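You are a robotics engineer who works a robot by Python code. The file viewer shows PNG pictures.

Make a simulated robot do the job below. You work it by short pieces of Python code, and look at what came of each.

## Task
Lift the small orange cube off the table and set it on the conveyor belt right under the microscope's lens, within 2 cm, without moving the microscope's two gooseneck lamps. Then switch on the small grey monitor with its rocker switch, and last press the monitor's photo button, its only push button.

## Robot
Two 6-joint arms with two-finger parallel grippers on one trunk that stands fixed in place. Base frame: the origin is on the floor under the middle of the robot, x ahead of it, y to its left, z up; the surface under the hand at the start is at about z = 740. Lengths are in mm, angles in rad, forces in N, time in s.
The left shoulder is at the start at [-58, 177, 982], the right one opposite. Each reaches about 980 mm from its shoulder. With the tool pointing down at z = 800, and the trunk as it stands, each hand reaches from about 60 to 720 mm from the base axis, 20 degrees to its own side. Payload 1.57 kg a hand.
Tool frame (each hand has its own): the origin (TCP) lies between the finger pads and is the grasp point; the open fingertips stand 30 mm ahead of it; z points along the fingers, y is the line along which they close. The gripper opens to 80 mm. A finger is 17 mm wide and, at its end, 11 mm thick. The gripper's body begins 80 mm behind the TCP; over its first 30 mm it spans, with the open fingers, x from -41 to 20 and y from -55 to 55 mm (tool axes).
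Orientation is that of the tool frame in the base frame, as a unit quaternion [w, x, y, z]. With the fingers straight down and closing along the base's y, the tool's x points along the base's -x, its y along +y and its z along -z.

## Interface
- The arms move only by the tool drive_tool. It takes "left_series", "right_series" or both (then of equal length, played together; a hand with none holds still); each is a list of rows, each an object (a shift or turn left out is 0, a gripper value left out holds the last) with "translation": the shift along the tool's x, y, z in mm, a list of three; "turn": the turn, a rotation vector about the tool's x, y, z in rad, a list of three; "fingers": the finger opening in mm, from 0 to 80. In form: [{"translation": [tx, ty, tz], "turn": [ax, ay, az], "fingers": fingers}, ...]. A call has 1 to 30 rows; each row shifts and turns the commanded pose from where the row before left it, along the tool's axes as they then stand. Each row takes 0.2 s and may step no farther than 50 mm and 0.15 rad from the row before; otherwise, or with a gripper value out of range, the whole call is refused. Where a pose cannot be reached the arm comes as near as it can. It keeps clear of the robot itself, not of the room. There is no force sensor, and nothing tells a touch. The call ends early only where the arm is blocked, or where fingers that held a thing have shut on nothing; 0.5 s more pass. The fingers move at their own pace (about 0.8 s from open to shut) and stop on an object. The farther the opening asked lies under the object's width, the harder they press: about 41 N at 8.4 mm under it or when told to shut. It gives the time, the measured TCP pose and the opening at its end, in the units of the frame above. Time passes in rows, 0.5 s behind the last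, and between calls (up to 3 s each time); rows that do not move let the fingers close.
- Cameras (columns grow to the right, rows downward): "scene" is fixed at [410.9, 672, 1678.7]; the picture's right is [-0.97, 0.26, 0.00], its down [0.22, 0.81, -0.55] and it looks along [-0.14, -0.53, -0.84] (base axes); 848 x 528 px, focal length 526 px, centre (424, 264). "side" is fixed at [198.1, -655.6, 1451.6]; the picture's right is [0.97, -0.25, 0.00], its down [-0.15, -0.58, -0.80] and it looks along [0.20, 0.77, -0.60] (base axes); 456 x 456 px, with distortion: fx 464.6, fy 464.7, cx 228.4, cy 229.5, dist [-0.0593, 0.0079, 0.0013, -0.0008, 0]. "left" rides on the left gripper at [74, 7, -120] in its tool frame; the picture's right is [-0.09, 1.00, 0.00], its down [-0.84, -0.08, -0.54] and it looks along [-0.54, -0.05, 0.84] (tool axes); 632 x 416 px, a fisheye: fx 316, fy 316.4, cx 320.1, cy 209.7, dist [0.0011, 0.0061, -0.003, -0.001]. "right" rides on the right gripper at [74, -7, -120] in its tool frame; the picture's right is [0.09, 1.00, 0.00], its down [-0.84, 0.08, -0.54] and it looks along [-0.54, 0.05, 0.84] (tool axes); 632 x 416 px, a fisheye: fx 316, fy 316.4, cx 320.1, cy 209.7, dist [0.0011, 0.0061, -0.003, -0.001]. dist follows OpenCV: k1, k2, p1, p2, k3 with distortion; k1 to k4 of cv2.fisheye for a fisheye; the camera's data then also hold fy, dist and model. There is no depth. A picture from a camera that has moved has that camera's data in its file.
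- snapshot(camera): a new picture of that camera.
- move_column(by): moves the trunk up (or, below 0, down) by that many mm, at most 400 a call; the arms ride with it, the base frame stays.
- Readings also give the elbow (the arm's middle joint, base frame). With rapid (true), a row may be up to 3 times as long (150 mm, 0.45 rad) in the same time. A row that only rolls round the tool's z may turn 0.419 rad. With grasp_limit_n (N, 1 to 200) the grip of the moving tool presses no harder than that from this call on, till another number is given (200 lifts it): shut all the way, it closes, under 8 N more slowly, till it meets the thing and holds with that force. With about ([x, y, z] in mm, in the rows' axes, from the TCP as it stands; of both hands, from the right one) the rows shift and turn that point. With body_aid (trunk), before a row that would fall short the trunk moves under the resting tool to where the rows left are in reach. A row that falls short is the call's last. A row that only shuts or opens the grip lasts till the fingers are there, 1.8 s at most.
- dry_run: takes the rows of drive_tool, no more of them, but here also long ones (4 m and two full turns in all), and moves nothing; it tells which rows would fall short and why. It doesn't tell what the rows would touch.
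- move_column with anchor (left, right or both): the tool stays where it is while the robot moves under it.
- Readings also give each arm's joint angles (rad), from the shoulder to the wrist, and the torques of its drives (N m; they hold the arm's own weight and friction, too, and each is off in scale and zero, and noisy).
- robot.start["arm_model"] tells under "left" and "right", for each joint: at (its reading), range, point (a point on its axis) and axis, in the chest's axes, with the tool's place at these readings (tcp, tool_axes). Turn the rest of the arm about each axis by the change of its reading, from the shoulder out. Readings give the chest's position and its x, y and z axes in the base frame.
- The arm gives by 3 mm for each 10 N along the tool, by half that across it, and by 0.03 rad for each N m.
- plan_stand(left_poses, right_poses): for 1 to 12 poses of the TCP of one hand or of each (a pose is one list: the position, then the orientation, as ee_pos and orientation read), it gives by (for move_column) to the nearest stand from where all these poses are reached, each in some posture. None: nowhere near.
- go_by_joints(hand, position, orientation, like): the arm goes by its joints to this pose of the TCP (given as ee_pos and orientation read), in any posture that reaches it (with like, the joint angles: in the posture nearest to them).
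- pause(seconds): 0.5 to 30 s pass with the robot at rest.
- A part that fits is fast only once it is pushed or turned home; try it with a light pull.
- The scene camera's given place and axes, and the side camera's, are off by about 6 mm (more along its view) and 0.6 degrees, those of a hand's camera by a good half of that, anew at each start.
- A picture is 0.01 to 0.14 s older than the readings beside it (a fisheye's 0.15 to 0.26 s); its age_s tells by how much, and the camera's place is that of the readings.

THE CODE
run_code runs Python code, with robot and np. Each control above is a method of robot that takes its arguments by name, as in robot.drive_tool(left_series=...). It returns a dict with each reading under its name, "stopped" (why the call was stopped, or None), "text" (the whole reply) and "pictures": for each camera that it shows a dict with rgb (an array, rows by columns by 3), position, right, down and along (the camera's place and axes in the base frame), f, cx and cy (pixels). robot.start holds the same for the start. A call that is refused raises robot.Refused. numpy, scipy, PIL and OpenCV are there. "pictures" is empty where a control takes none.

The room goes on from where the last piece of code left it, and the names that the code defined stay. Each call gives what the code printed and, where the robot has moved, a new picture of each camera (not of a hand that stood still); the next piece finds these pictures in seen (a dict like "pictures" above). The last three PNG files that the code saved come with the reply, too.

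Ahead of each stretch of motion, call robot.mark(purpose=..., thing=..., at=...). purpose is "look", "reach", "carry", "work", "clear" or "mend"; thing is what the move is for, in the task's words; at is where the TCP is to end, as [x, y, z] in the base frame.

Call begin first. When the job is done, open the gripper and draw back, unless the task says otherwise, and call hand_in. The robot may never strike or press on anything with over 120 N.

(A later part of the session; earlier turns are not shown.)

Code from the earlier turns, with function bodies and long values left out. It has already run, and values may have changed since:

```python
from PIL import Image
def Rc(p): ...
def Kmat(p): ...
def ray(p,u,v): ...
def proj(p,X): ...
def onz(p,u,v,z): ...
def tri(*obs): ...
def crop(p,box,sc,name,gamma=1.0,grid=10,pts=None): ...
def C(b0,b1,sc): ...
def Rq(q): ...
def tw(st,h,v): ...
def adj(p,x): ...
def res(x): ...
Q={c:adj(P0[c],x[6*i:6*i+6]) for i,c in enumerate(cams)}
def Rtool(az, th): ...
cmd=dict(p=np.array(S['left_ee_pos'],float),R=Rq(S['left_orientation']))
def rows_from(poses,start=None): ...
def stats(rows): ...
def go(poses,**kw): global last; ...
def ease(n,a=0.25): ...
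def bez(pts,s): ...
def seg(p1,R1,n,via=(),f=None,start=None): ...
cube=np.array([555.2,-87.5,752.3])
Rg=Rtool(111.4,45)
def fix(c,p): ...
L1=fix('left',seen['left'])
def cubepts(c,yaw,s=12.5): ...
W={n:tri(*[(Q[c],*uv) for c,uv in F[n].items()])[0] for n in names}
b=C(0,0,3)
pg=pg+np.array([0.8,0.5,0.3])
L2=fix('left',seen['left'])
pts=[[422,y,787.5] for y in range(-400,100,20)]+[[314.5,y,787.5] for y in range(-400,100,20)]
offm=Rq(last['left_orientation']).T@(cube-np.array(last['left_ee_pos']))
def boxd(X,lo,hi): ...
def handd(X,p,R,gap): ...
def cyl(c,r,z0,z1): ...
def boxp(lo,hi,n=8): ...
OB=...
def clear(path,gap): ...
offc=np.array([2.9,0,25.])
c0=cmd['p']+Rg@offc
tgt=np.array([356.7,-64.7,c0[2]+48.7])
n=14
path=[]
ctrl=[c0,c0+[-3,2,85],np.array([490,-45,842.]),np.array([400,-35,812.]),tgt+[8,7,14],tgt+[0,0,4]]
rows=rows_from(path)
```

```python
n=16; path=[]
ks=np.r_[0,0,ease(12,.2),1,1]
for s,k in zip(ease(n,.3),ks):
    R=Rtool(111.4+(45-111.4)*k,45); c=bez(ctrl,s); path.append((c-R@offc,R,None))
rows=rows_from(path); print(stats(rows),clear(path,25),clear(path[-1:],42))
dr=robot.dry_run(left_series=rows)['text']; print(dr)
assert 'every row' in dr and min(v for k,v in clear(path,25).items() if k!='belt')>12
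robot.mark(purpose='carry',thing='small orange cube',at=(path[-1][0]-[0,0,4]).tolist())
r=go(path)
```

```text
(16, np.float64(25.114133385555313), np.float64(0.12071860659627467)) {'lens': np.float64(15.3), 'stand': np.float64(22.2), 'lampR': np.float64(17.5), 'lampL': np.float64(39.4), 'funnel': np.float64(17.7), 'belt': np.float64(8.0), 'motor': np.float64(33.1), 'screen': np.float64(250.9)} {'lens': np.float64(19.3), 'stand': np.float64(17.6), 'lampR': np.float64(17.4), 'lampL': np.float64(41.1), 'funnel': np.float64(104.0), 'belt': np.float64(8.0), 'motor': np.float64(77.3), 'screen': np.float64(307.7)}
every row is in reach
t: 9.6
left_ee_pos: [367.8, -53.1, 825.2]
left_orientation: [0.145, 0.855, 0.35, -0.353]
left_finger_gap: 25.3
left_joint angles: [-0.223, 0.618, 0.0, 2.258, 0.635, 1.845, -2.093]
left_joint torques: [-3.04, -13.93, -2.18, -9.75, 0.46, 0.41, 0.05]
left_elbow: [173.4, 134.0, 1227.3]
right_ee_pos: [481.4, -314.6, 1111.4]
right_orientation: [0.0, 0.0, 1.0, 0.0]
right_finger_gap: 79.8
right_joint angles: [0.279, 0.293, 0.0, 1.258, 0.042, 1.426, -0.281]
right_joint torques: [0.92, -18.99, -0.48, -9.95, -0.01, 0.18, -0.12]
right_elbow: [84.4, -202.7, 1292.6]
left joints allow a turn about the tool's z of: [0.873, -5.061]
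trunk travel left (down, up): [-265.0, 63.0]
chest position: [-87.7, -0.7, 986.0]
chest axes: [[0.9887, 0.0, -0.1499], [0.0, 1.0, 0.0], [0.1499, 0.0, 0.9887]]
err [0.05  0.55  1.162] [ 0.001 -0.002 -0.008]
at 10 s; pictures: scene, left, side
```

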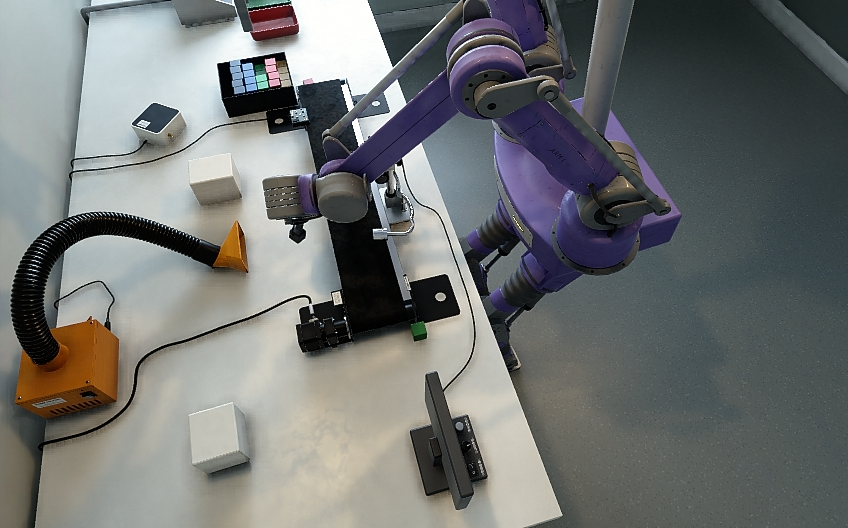

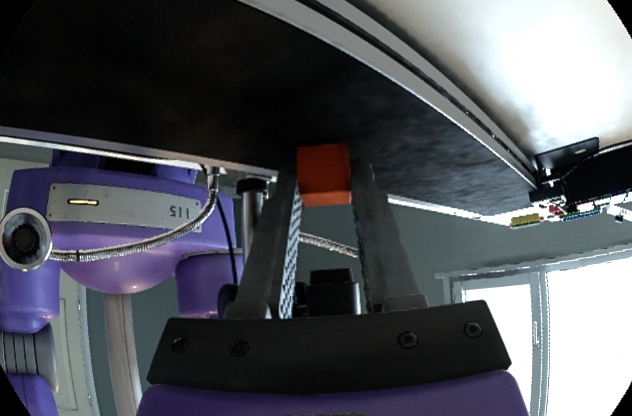

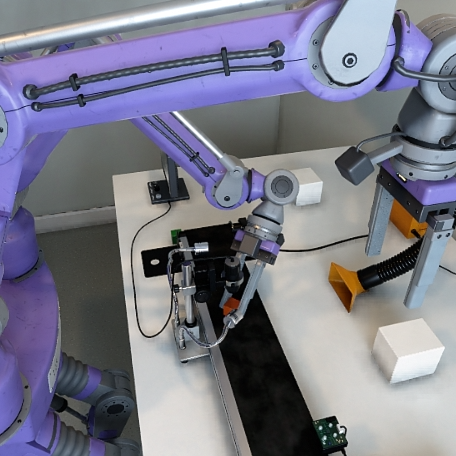

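```python
P3=dict(seen); S3=last; L3=fix('left',seen['left'])
cc=tw(last,'left',offc); print(cc)
pts=cubepts(cc,45)+[[356.2,-64.9,z] for z in (854,862)]+[[421,y,788.5] for y in range(-400,100,20)]+[[314.5,y,788.5] for y in range(-400,100,20)]
crop(L3,(200,0,500,330),3.5,'a.png',0.55,pts=pts)
crop(fix('side',seen['side']),(160,230,290,370),8,'c.png',0.6)
```

```text
[356.702 -64.047 805.441]
at 10 s; pictures: a.png, c.png
```

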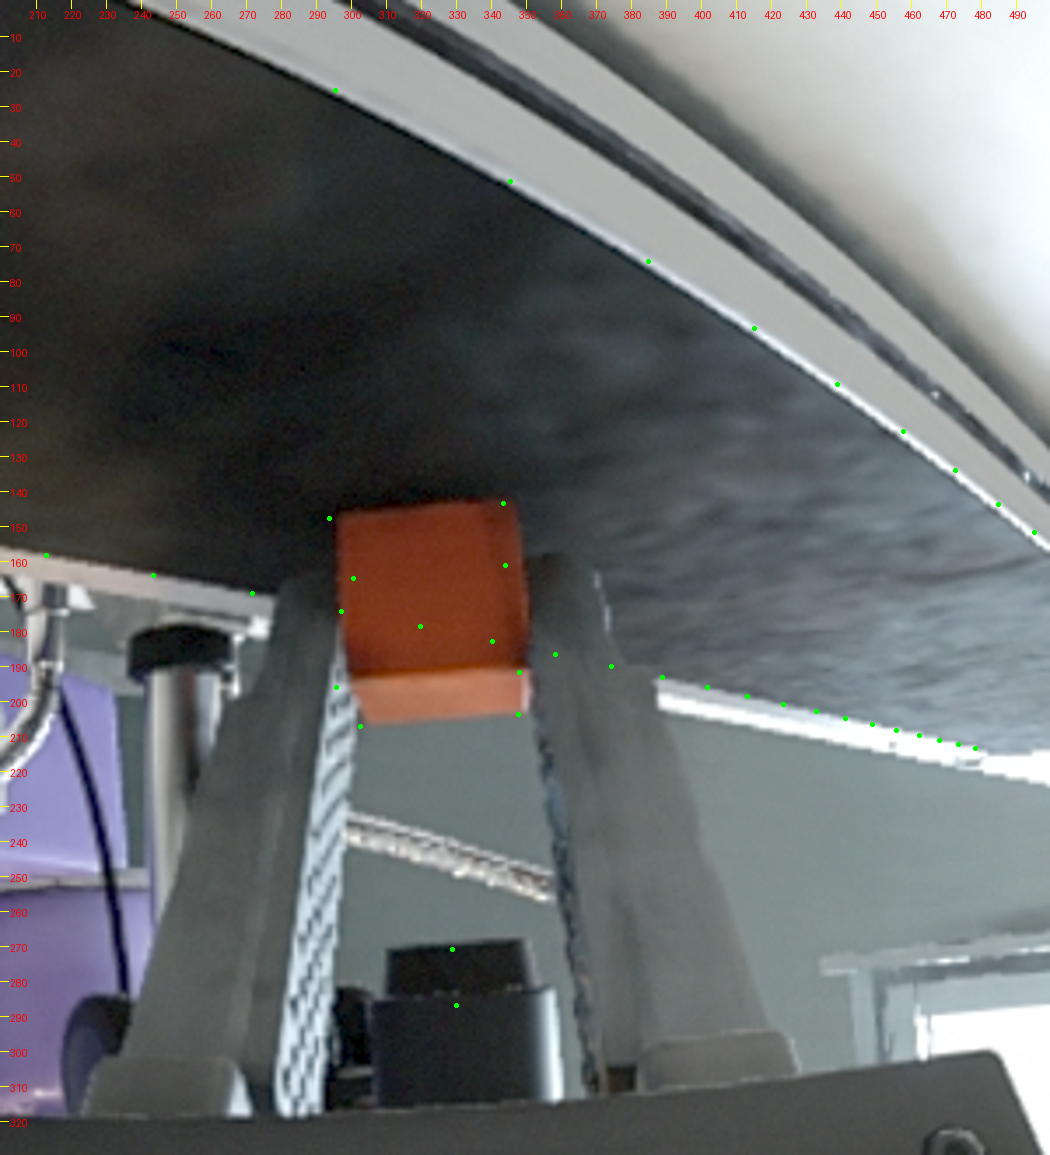

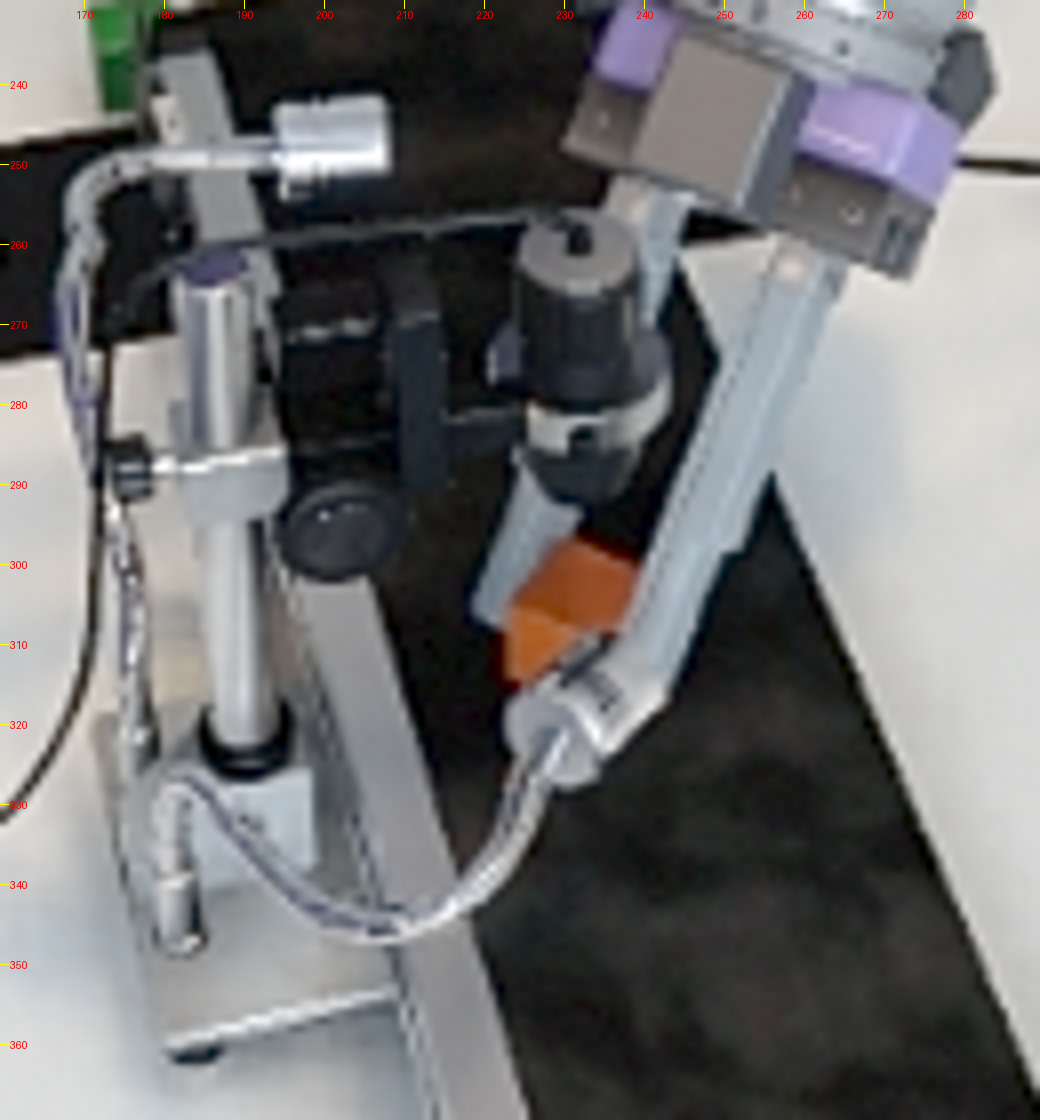

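```python
Rp=cmd['R'].copy(); pp=cmd['p']+[0,-0.5,-5.0]
r=go(seg(pp,Rp,2))
pback=pp-Rp[:,2]*75+np.array([12,12,0])
path=[(pp,Rp,40)]+seg(pback,Rp,5)
print(clear(path,40),stats(rows_from(path)))
robot.mark(purpose='clear',thing='small orange cube',at=pback.tolist())
r=go(path)
```

```text
t: 10.3
left_ee_pos: [368.2, -52.7, 821.3]
left_orientation: [0.145, 0.854, 0.35, -0.356]
left_finger_gap: 25.3
left_joint angles: [-0.223, 0.628, 0.0, 2.264, 0.637, 1.848, -2.091]
left_joint torques: [-3.6, -12.24, -2.26, -7.92, -0.33, -0.99, 0.05]
left_elbow: [179.3, 130.0, 1227.4]
right_ee_pos: [481.3, -315.3, 1110.6]
right_orientation: [0.0, 0.0, 1.0, 0.0]
right_finger_gap: 79.8
right_joint angles: [0.279, 0.293, 0.0, 1.258, 0.042, 1.426, -0.281]
right_joint torques: [0.77, -19.76, -1.01, -9.97, -0.08, 0.18, -0.15]
right_elbow: [84.4, -202.7, 1292.6]
left joints allow a turn about the tool's z of: [0.873, -5.061]
trunk travel left (down, up): [-265.0, 63.0]
chest position: [-88.5, 1.2, 986.3]
chest axes: [[0.9888, 0.0, -0.1491], [0.0, 1.0, -0.0004], [0.1491, 0.0004, 0.9888]]
err [0.45  1.45  2.262] [-0.002  0.004 -0.008]
{'lens': np.float64(21.3), 'stand': np.float64(21.2), 'lampR': np.float64(20.7), 'lampL': np.float64(41.1), 'funnel': np.float64(99.0), 'belt': np.float64(3.0), 'motor': np.float64(68.6), 'screen': np.float64(303.6)} (6, np.float64(23.41964986928701), np.float64(1.291659151639121e-16))
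t: 12.2
left_ee_pos: [417.3, -3.5, 871.3]
left_orientation: [0.148, 0.853, 0.355, -0.354]
left_finger_gap: 40.3
left_joint angles: [-0.12, 0.611, 0.0, 2.061, 0.614, 1.902, -2.171]
left_joint torques: [-2.56, -14.51, -2.27, -11.21, 0.33, 0.58, 0.02]
left_elbow: [175.7, 154.0, 1231.6]
right_ee_pos: [481.6, -314.6, 1110.6]
right_orientation: [0.0, 0.0, 1.0, 0.0]
right_finger_gap: 79.8
right_joint angles: [0.279, 0.293, 0.0, 1.258, 0.042, 1.426, -0.281]
right_joint torques: [0.61, -19.62, -0.81, -10.38, -0.03, 0.08, -0.08]
right_elbow: [84.4, -202.7, 1292.6]
left joints allow a turn about the tool's z of: [0.698, -5.061]
trunk travel left (down, up): [-265.0, 63.0]
chest position: [-86.9, 0.6, 985.9]
chest axes: [[0.9887, 0.0, -0.1499], [0.0, 1.0, 0.0], [0.1499, 0.0, 0.9887]]
err [ 0.05   1.15  -0.771] [-0.002  0.     0.004]
at 12 s; pictures: scene, left, side
```

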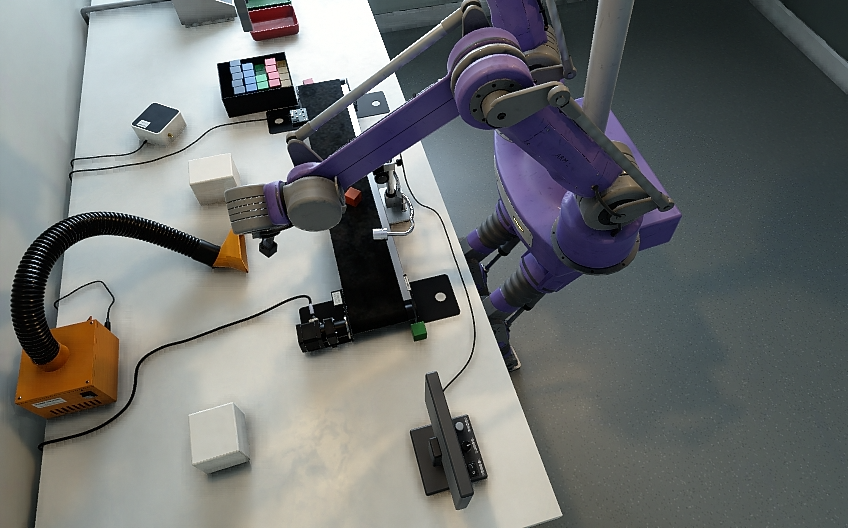

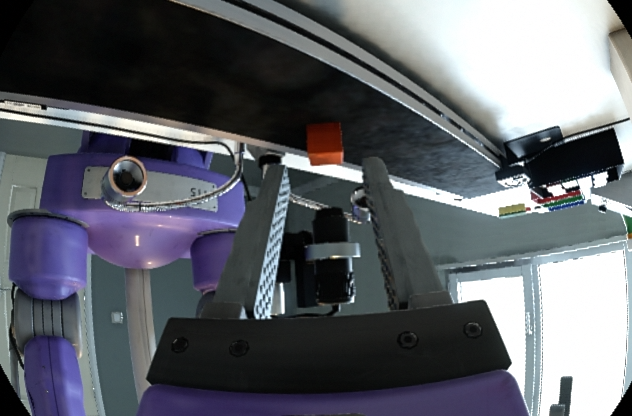

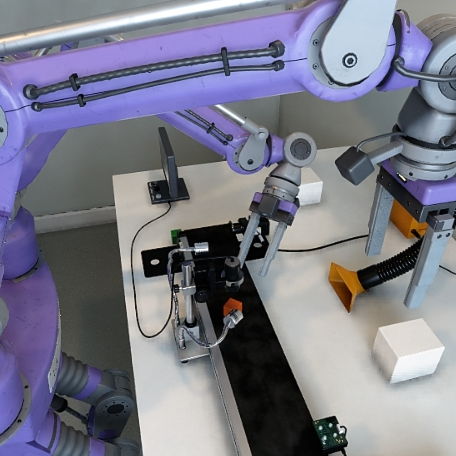

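```python
P4=dict(seen); L4=fix('left',seen['left'])
def orange(p,box):
    a=p['rgb'][box[1]:box[3],box[0]:box[2]].astype(int); m=(a[...,0]>a[...,1]*1.5+8)&(a[...,0]>a[...,2]*1.5+8); v,u=np.nonzero(m); return u.mean()+box[0],v.mean()+box[1]
print(tri((L4,*orange(L4,(295,110,355,175))),(Q['scene'],*orange(seen['scene'],(338,182,368,212)))))
def avg(c,n=6):
    ps=[robot.snapshot(camera=c)['pictures'][c] for _ in range(n)]; q=dict(ps[-1]); q['rgb']=np.mean([p['rgb'] for p in ps],0).round().astype(np.uint8); return fix(c,q)
sc=avg('scene'); sd=avg('side')
crop(sc,(440,408,500,490),14,'a.png',0.6)
crop(sd,(140,170,195,210),18,'b.png',0.6)
crop(Q['left'],(300,0,420,40),10,'c.png',0.6)
```

```text
(array([357.6, -63.4, 803.1]), [0.2, 0.2])
at 12 s; pictures: a.png, b.png, c.png
```

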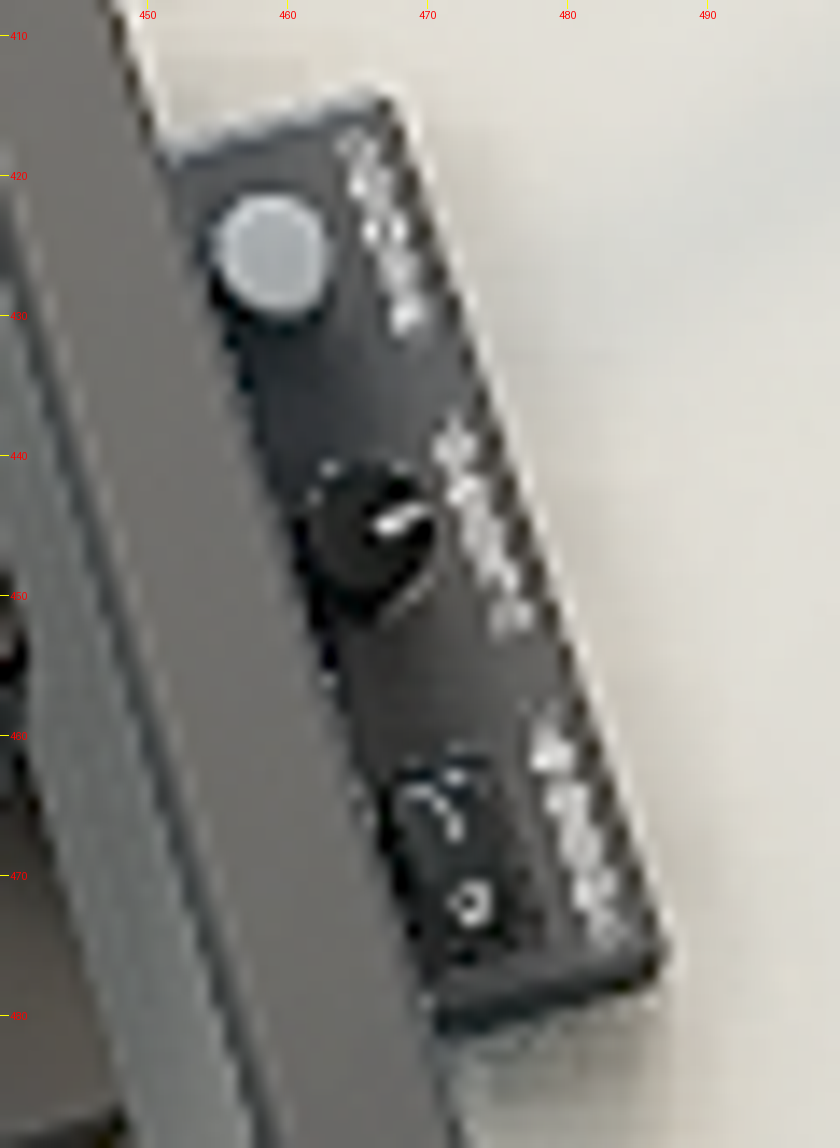

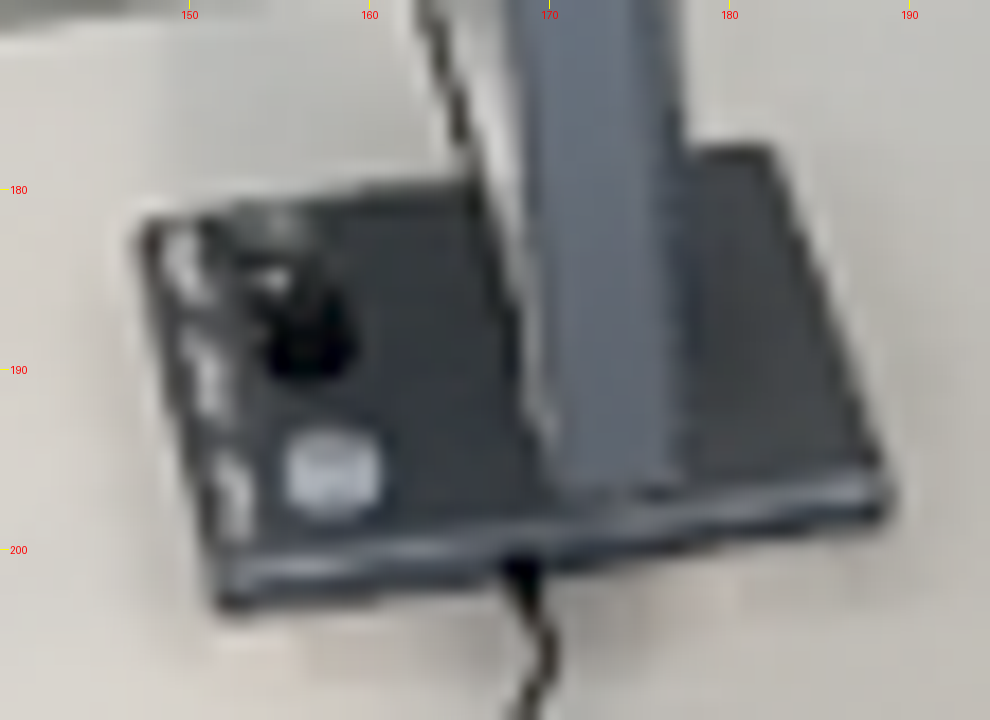

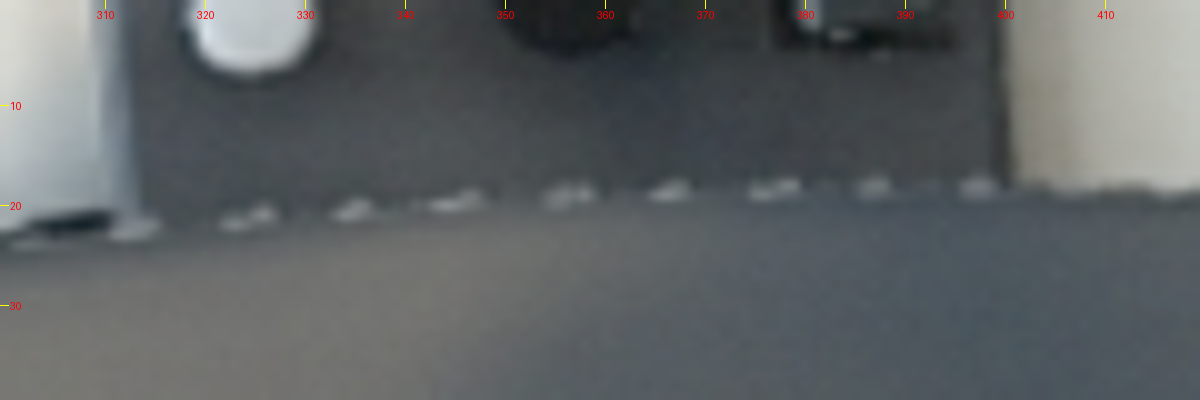

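```python
a=C(440,408,14)
for n_,uv,z in [('I',(452,826),754),('O',(470,902),752),('knob',(372,525),760),('btn',(272,254),754)]: print(n_,onz(sc,*a(*uv),z))
edge=np.array([8.,0,30]); Rm=Rtool(180,20)
epre=np.array([277,503.5,756])-Rm[:,2]*32; ppre=epre-Rm@edge
ctrl=[cmd['p'],cmd['p']+[35,120,70],np.array([250,290,990.]),np.array([225,490,900.]),ppre]
n=23; path=[]
ks=np.r_[ease(21,.15),1,1]
for s,k in zip(ease(n,.25),ks):
    R=Rtool(45+135*k,45-25*min(1,k*1.2)); c=bez(ctrl,s); path.append((c,R,max(0,40*(1-k*1.5))))
    print(c.round(0),round(45+135*k),{a:float(b) for a,b in clear(path[-1:],0).items() if b<70})
rows=rows_from(path); print(stats(rows))
print(robot.dry_run(left_series=rows)['text'])
print(clear([(np.array([277,503.5,751])-Rm@edge,Rm,0)],0))
```

```text
I [277.986 511.381 754.   ]
O [278.325 519.684 752.   ]
knob [277.331 477.279 760.   ]
btn [278.354 441.927 754.   ]
[418.  -2. 873.] 46 {'lens': 46.7, 'stand': 54.2, 'lampL': 59.2, 'belt': 57.3}
[420.   5. 878.] 50 {'lens': 50.6, 'stand': 58.4, 'lampL': 56.6, 'belt': 61.3}
[421.  18. 885.] 56 {'lens': 58.5, 'stand': 65.5, 'lampL': 52.0, 'belt': 67.8}
[420.  36. 894.] 63 {'lampL': 45.0}
[415.  61. 904.] 71 {'lampL': 38.3}
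[405.  92. 916.] 79 {'lampL': 36.2}
[390. 127. 926.] 86 {'lampL': 44.2}
[372. 163. 933.] 94 {'lampL': 66.2}
[353. 199. 938.] 101 {}
[334. 236. 940.] 109 {}
[315. 273. 939.] 116 {}
[297. 310. 935.] 124 {'screen': 69.4}
[281. 345. 928.] 131 {'screen': 35.7}
[269. 378. 918.] 139 {'screen': 16.5}
[259. 410. 906.] 147 {'screen': 22.6}
[253. 438. 892.] 154 {'screen': 30.1}
[250. 462. 875.] 162 {'screen': 34.1}
[251. 481. 858.] 169 {'screen': 34.9}
[254. 492. 844.] 175 {'screen': 33.6}
[257. 499. 832.] 179 {'screen': 30.9}
[260. 502. 824.] 180 {'screen': 28.0}
[263. 503. 819.] 180 {'screen': 25.8}
[263. 504. 817.] 180 {'screen': 25.0}
(23, np.float64(41.93359174255043), np.float64(0.1352150479653227))
every row is in reach
{'lens': np.float64(497.4), 'stand': np.float64(478.5), 'lampR': np.float64(550.2), 'lampL': np.float64(356.5), 'funnel': np.float64(534.5), 'belt': np.float64(235.5), 'motor': np.float64(263.5), 'screen': np.float64(19.4)}
at 12 s; pictures: scene, side
```

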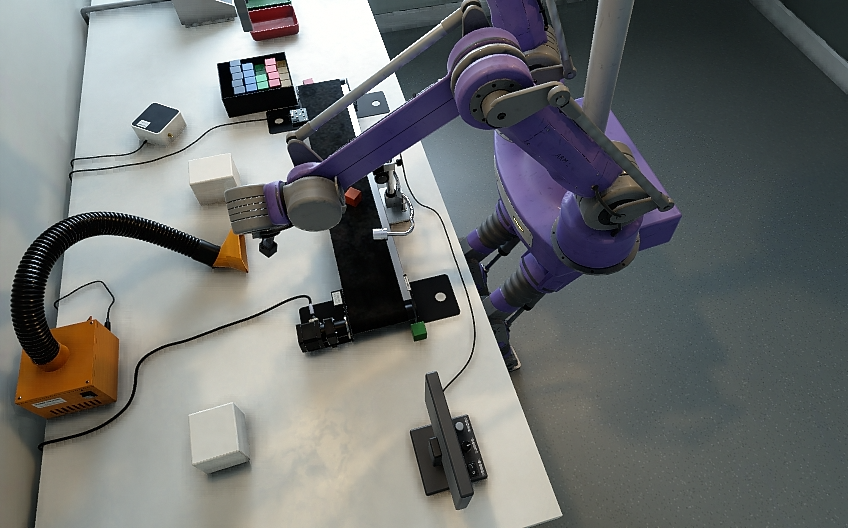

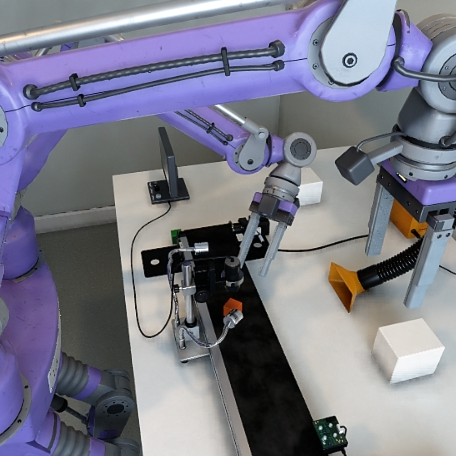

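```python
Rm=Rtool(180,22); epre=np.array([277,503.5,756])-Rm[:,2]*32; ppre=epre-Rm@edge
ctrl=[cmd['p'],cmd['p']+[45,115,85],np.array([215,270,1000.]),np.array([205,480,915.]),ppre]
path=[]
for s,k in zip(ease(n,.25),ks):
    R=Rtool(45+135*k,45-23*min(1,k*1.2)); c=bez(ctrl,s); path.append((c,R,max(0,40*(1-k*1.5))))
rows=rows_from(path); cl=clear(path,0); print(stats(rows),cl,[float(clear([q],0)['screen']) for q in path[10:]])
dr=robot.dry_run(left_series=rows)['text']; print(dr)
assert 'every row' in dr and min(cl.values())>24
robot.mark(purpose='reach',thing="monitor's rocker switch",at=(np.array([277,503.5,756])-Rm@edge).tolist())
r=go(path)
```

```text
(23, np.float64(42.47791197089344), np.float64(0.1347261574797523)) {'lens': np.float64(46.5), 'stand': np.float64(54.2), 'lampR': np.float64(80.6), 'lampL': np.float64(40.5), 'funnel': np.float64(113.7), 'belt': np.float64(57.7), 'motor': np.float64(71.7), 'screen': np.float64(26.3)} [97.9, 85.5, 55.5, 37.7, 39.2, 45.0, 46.6, 44.5, 40.2, 35.3, 30.6, 27.4, 26.3]
every row is in reach
t: 17.1
left_ee_pos: [262.5, 503.4, 816.3]
left_orientation: [0.191, 0.0, 0.982, 0.0]
left_finger_gap: 0.3
left_joint angles: [0.962, 0.321, 0.0, 2.492, 0.454, 1.276, -1.031]
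left_joint torques: [-1.07, -9.54, -2.17, -8.98, 0.13, -0.09, -0.02]
left_elbow: [50.9, 263.5, 1294.1]
right_ee_pos: [481.5, -314.8, 1110.6]
right_orientation: [0.0, 0.0, 1.0, 0.0]
right_finger_gap: 79.8
right_joint angles: [0.279, 0.293, 0.0, 1.258, 0.042, 1.426, -0.281]
right_joint torques: [0.69, -19.2, -0.36, -9.99, 0.02, -0.01, -0.1]
right_elbow: [84.4, -202.7, 1292.6]
left joints allow a turn about the tool's z of: [1.92, -4.014]
trunk travel left (down, up): [-265.0, 63.0]
chest position: [-87.0, 0.5, 985.9]
chest axes: [[0.9887, 0.0, -0.1499], [0.0, 1.0, 0.0001], [0.1499, -0.0001, 0.9887]]
err [ 1.308 -0.1   -0.182] [-0. -0.  0.]
at 17 s; pictures: scene, left, side
```

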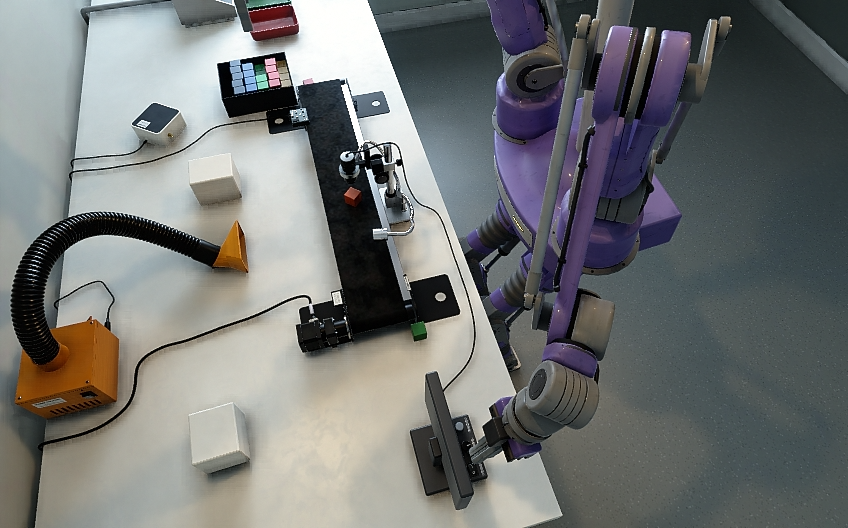

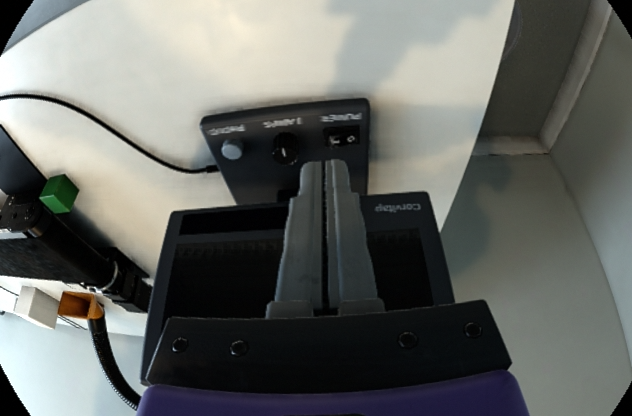

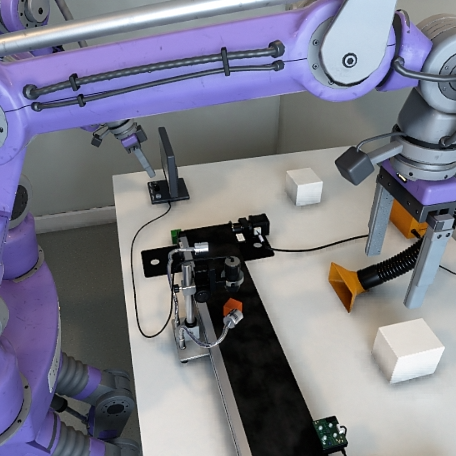

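```python
S5=last; L5=avg('left',8); P5=dict(seen)
crop(L5,(190,85,390,205),6,'a.png',0.55,pts=[W['f--'],W['f-+'],[278,511.4,754],[278.3,519.7,752],[278.35,441.9,754],[277.3,477.3,760]]+[tw(last,'left',[8.5,b,30]) for b in(-11,0,11)])
crop(L5,(295,110,375,180),14,'b.png',0.5)
crop(L5,(205,115,305,175),12,'c.png',0.5)
```

```text
at 17 s; pictures: a.png, b.png, c.png
```

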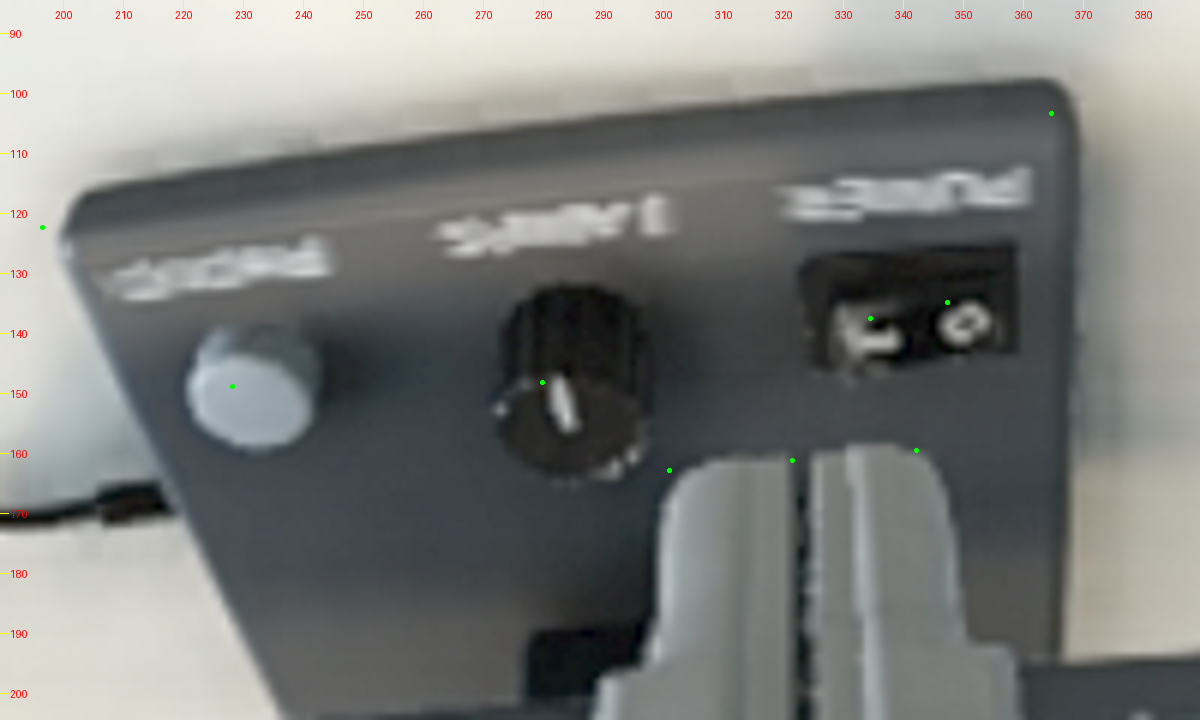

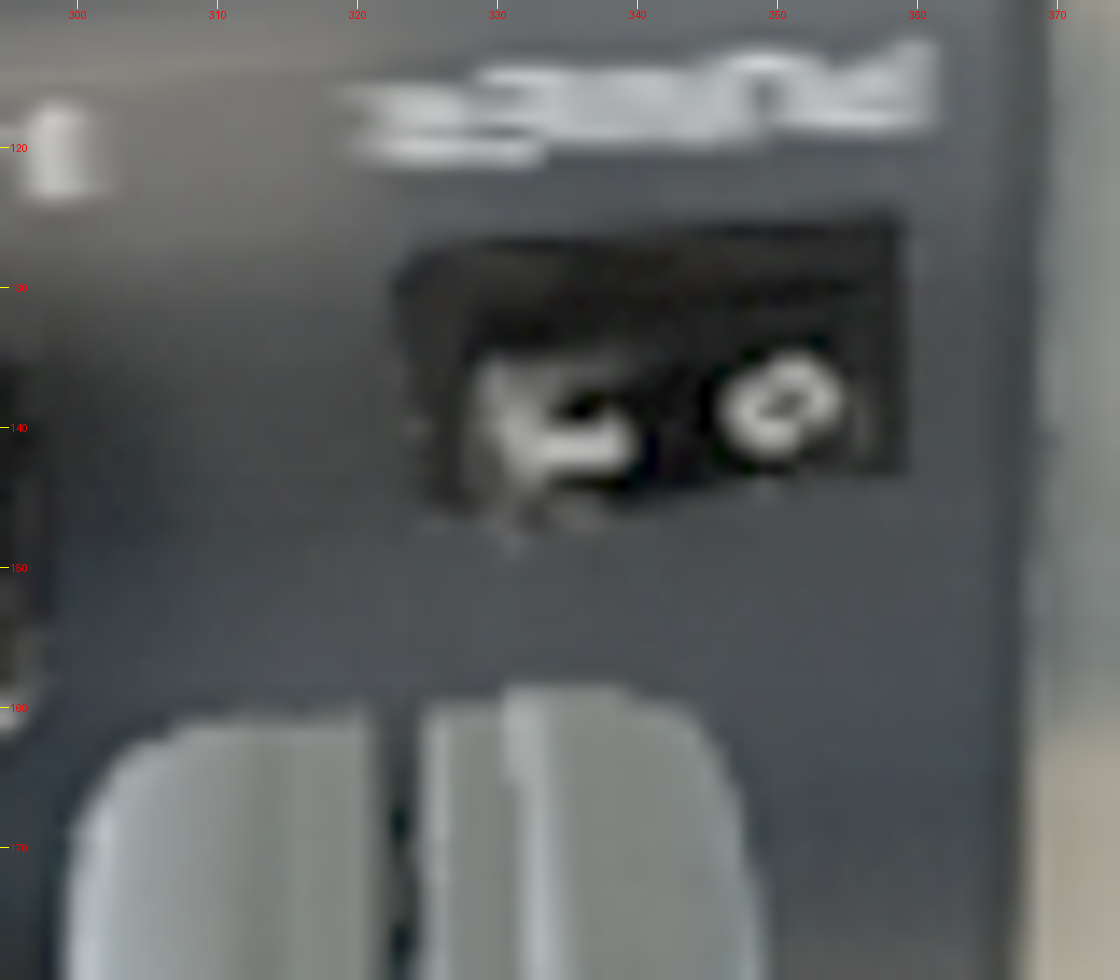

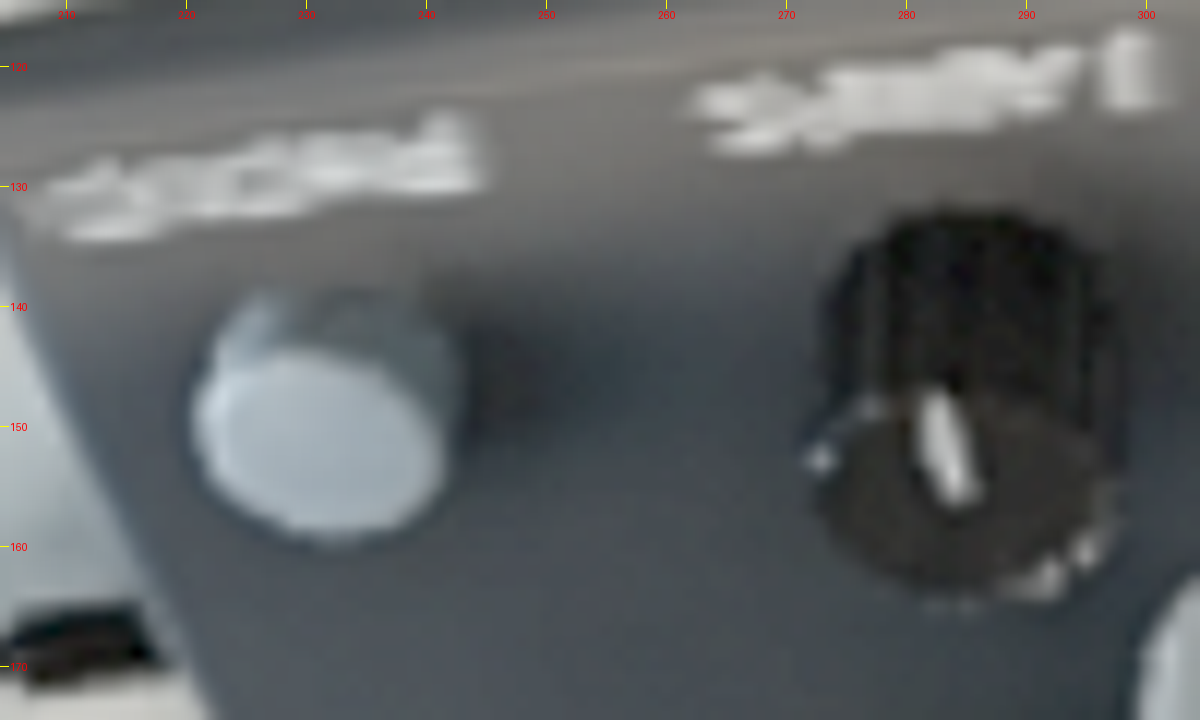

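```python
L5c=dict(L5); L5c['cx']=L5['cx']+1.8
b=C(295,110,14); c_=C(205,115,12)
for n_,uv,us in [('I',b(578,449),(452,826)),('O',b(782,403),(470,902)),('knob',c_(962,497),(372,525)),('btn',c_(320,444),(272,254)),('POWER',b(640,108),(572,830)),('PHOTO',c_(262,180),(382,232)),('LAMPS',c_(928,92),(482,528))]:
    print(n_,tri((L5c,*uv),(sc,*a(*us))))
def onx(p,u,v,x):
    o,d=ray(p,u,v); return o+d*(x-o[0])/d[0]
print('I end near corner',onx(L5c,*b(475,360),273.8),'far',onx(L5c,*b(500,540),282.6))
print('bezel',[onz(L5c,*b(*uv),z) for uv,z in [((400,250),750),((903,215),750),((905,472),752),((425,515),752)]])
print(tw(last,'left',[8.5,0,30]))
```

```text
I (array([278.5, 511.4, 756.9]), [0.5, 0.5])
O (array([278.7, 520.1, 754.8]), [0.0, 0.0])
knob (array([278.2, 478.9, 766.1]), [0.3, 0.3])
btn (array([278.7, 442.7, 756.2]), [0.3, 0.3])
POWER (array([264.1, 514.9, 751.2]), [0.2, 0.2])
PHOTO (array([264.1, 442.7, 750.9]), [0.5, 0.5])
LAMPS (array([263.4, 479.4, 751.6]), [0.0, 0.0])
I end near corner [273.8   506.686 755.839] far [282.6   507.051 758.219]
bezel [array([272.036, 503.723, 750.   ]), array([272.208, 526.139, 750.   ]), array([286.135, 525.934, 752.   ]), array([286.571, 503.557, 752.   ])]
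[265.864 503.4   785.301]
at 17 s; pictures: none, as the robot has not moved
```

```python
edge=np.array([8.5,0,30]); E=lambda x,y,z: np.array([x,y,z],float)-Rm@edge
pa=E(276.5,503.7,762); pb=E(276.5,503.7,752.3)
path=[(bez([cmd['p'],E(275,503.6,774),pa],s),Rm,None) for s in (.2,.6,1.)]+[(pa+(pb-pa)*s,Rm,None) for s in (.45,.78,1.)]
print(clear(path,0)['screen'])
robot.mark(purpose='work',thing="monitor's rocker switch",at=pb.tolist())
r=go(path); print(tw(last,'left',edge))
L6=avg('left',4); crop(L6,(200,110,400,230),6,'a.png',0.55)
```

```text
15.6
t: 18.6
left_ee_pos: [273.2, 503.9, 786.4]
left_orientation: [0.192, 0.0, 0.981, 0.0]
left_finger_gap: 0.1
left_joint angles: [0.93, 0.422, 0.0, 2.58, 0.447, 1.262, -1.002]
left_joint torques: [-0.55, -9.53, -2.22, -6.28, -0.55, -0.05, -0.04]
left_elbow: [71.7, 291.9, 1278.0]
right_ee_pos: [480.6, -315.0, 1111.0]
right_orientation: [0.0, 0.0, 1.0, 0.0]
right_finger_gap: 79.8
right_joint angles: [0.279, 0.293, 0.0, 1.258, 0.042, 1.426, -0.281]
right_joint torques: [0.79, -19.66, -0.82, -10.33, 0.02, 0.17, -0.1]
right_elbow: [84.4, -202.7, 1292.6]
left joints allow a turn about the tool's z of: [1.92, -4.014]
trunk travel left (down, up): [-265.0, 63.0]
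chest position: [-85.9, 0.1, 986.9]
chest axes: [[0.9887, 0.0001, -0.1496], [0.0, 1.0, 0.0007], [0.1496, -0.0007, 0.9887]]
err [0.057 0.2   3.1  ] [-0.    -0.003  0.   ]
[276.637 503.9   755.409]
at 19 s; pictures: scene, left, side, a.png
```

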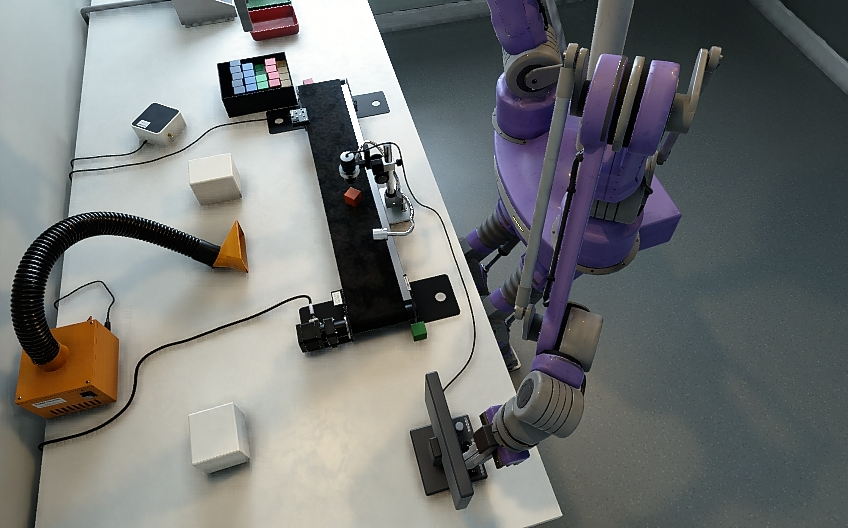

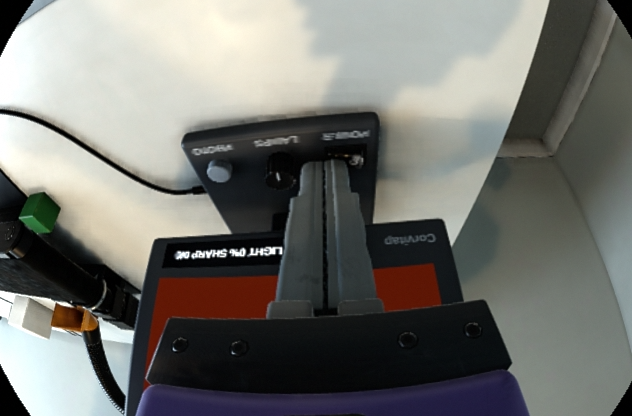

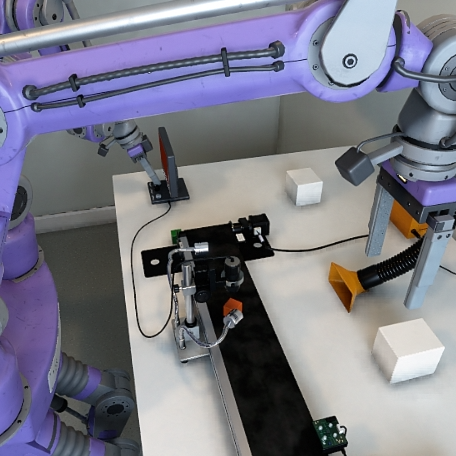

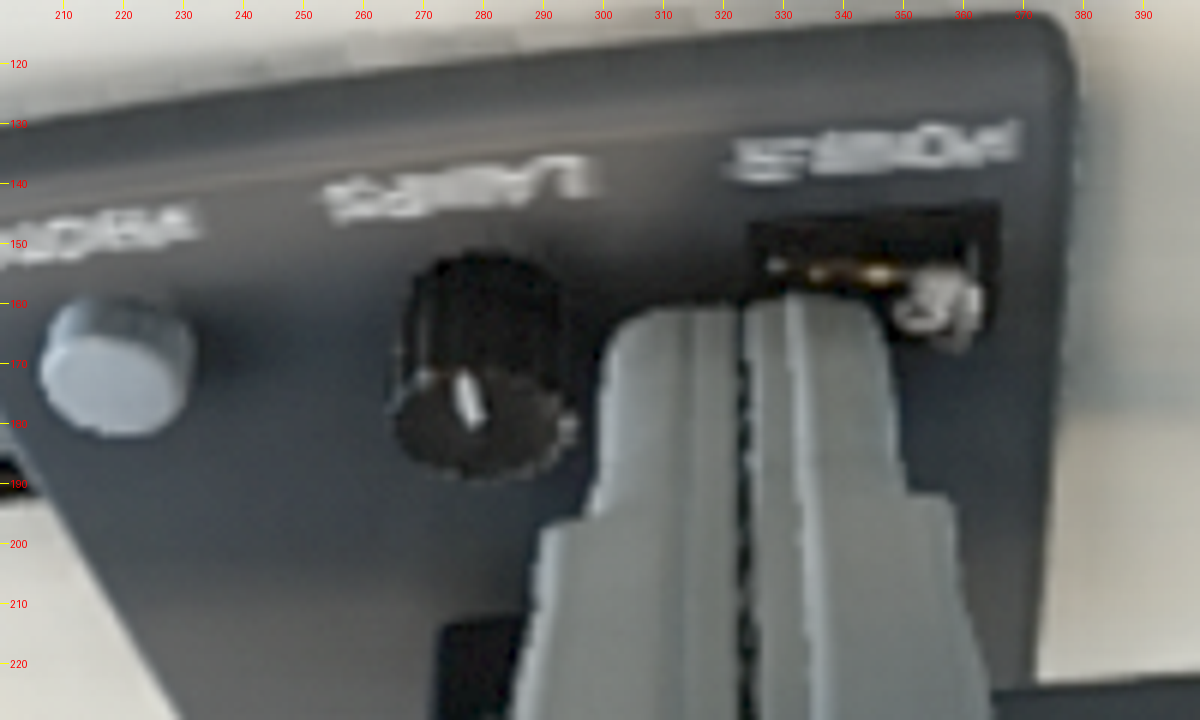

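```python
def screen(p,name,box=(140,215,320,300),sc=6):
    crop(p,box,sc,name,0.9,grid=0); Image.open(name).rotate(180).save(name)
screen(L6,'b.png')
pts=[E(276.3,503.7,763),E(274,501,777),E(272,488,784),E(272,465,784),E(274,447,777),E(276.8,442.7,766),E(277.2,442.7,761)]
press=[E(277.2,442.7,z) for z in (757,753.7,751.5)]
OB['knob']=cyl((278.2,478.9),7.5,751,767)
fine=[(a_+(b_-a_)*t,Rm,None) for a_,b_ in zip([cmd['p']]+pts,pts+press[-1:]) for t in (.25,.5,.75,1)]
cl=clear(fine,0); print(cl['knob'],cl['screen'])
robot.mark(purpose='reach',thing="monitor's photo button",at=pts[-1].tolist())
r=go([(p,Rm,None) for p in pts]); print(tw(last,'left',edge))
L7=avg('left',4); crop(L7,(270,110,470,230),6,'a.png',0.55)
```

```text
0.8 14.2
t: 20.5
left_ee_pos: [275.4, 443.0, 791.6]
left_orientation: [0.191, 0.0, 0.982, 0.0]
left_finger_gap: 0.1
left_joint angles: [0.829, 0.314, 0.0, 2.625, 0.414, 1.22, -0.904]
left_joint torques: [-1.16, -9.12, -2.31, -6.92, 0.19, -0.03, -0.04]
left_elbow: [61.7, 255.5, 1294.1]
right_ee_pos: [481.6, -314.1, 1111.2]
right_orientation: [0.0, 0.0, 1.0, 0.0]
right_finger_gap: 79.8
right_joint angles: [0.279, 0.293, 0.0, 1.258, 0.042, 1.426, -0.281]
right_joint torques: [0.62, -19.38, -1.07, -10.14, -0.05, 0.2, -0.13]
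right_elbow: [84.4, -202.7, 1292.6]
left joints allow a turn about the tool's z of: [2.094, -3.84]
trunk travel left (down, up): [-265.0, 63.0]
chest position: [-88.2, 0.0, 985.6]
chest axes: [[0.9887, 0.0, -0.1499], [0.0, 1.0, 0.0001], [0.1499, -0.0001, 0.9887]]
err [ 1.557  0.3   -0.4  ] [-0. -0.  0.]
[278.764 443.    760.601]
at 20 s; pictures: scene, left, side, b.png, a.png
```

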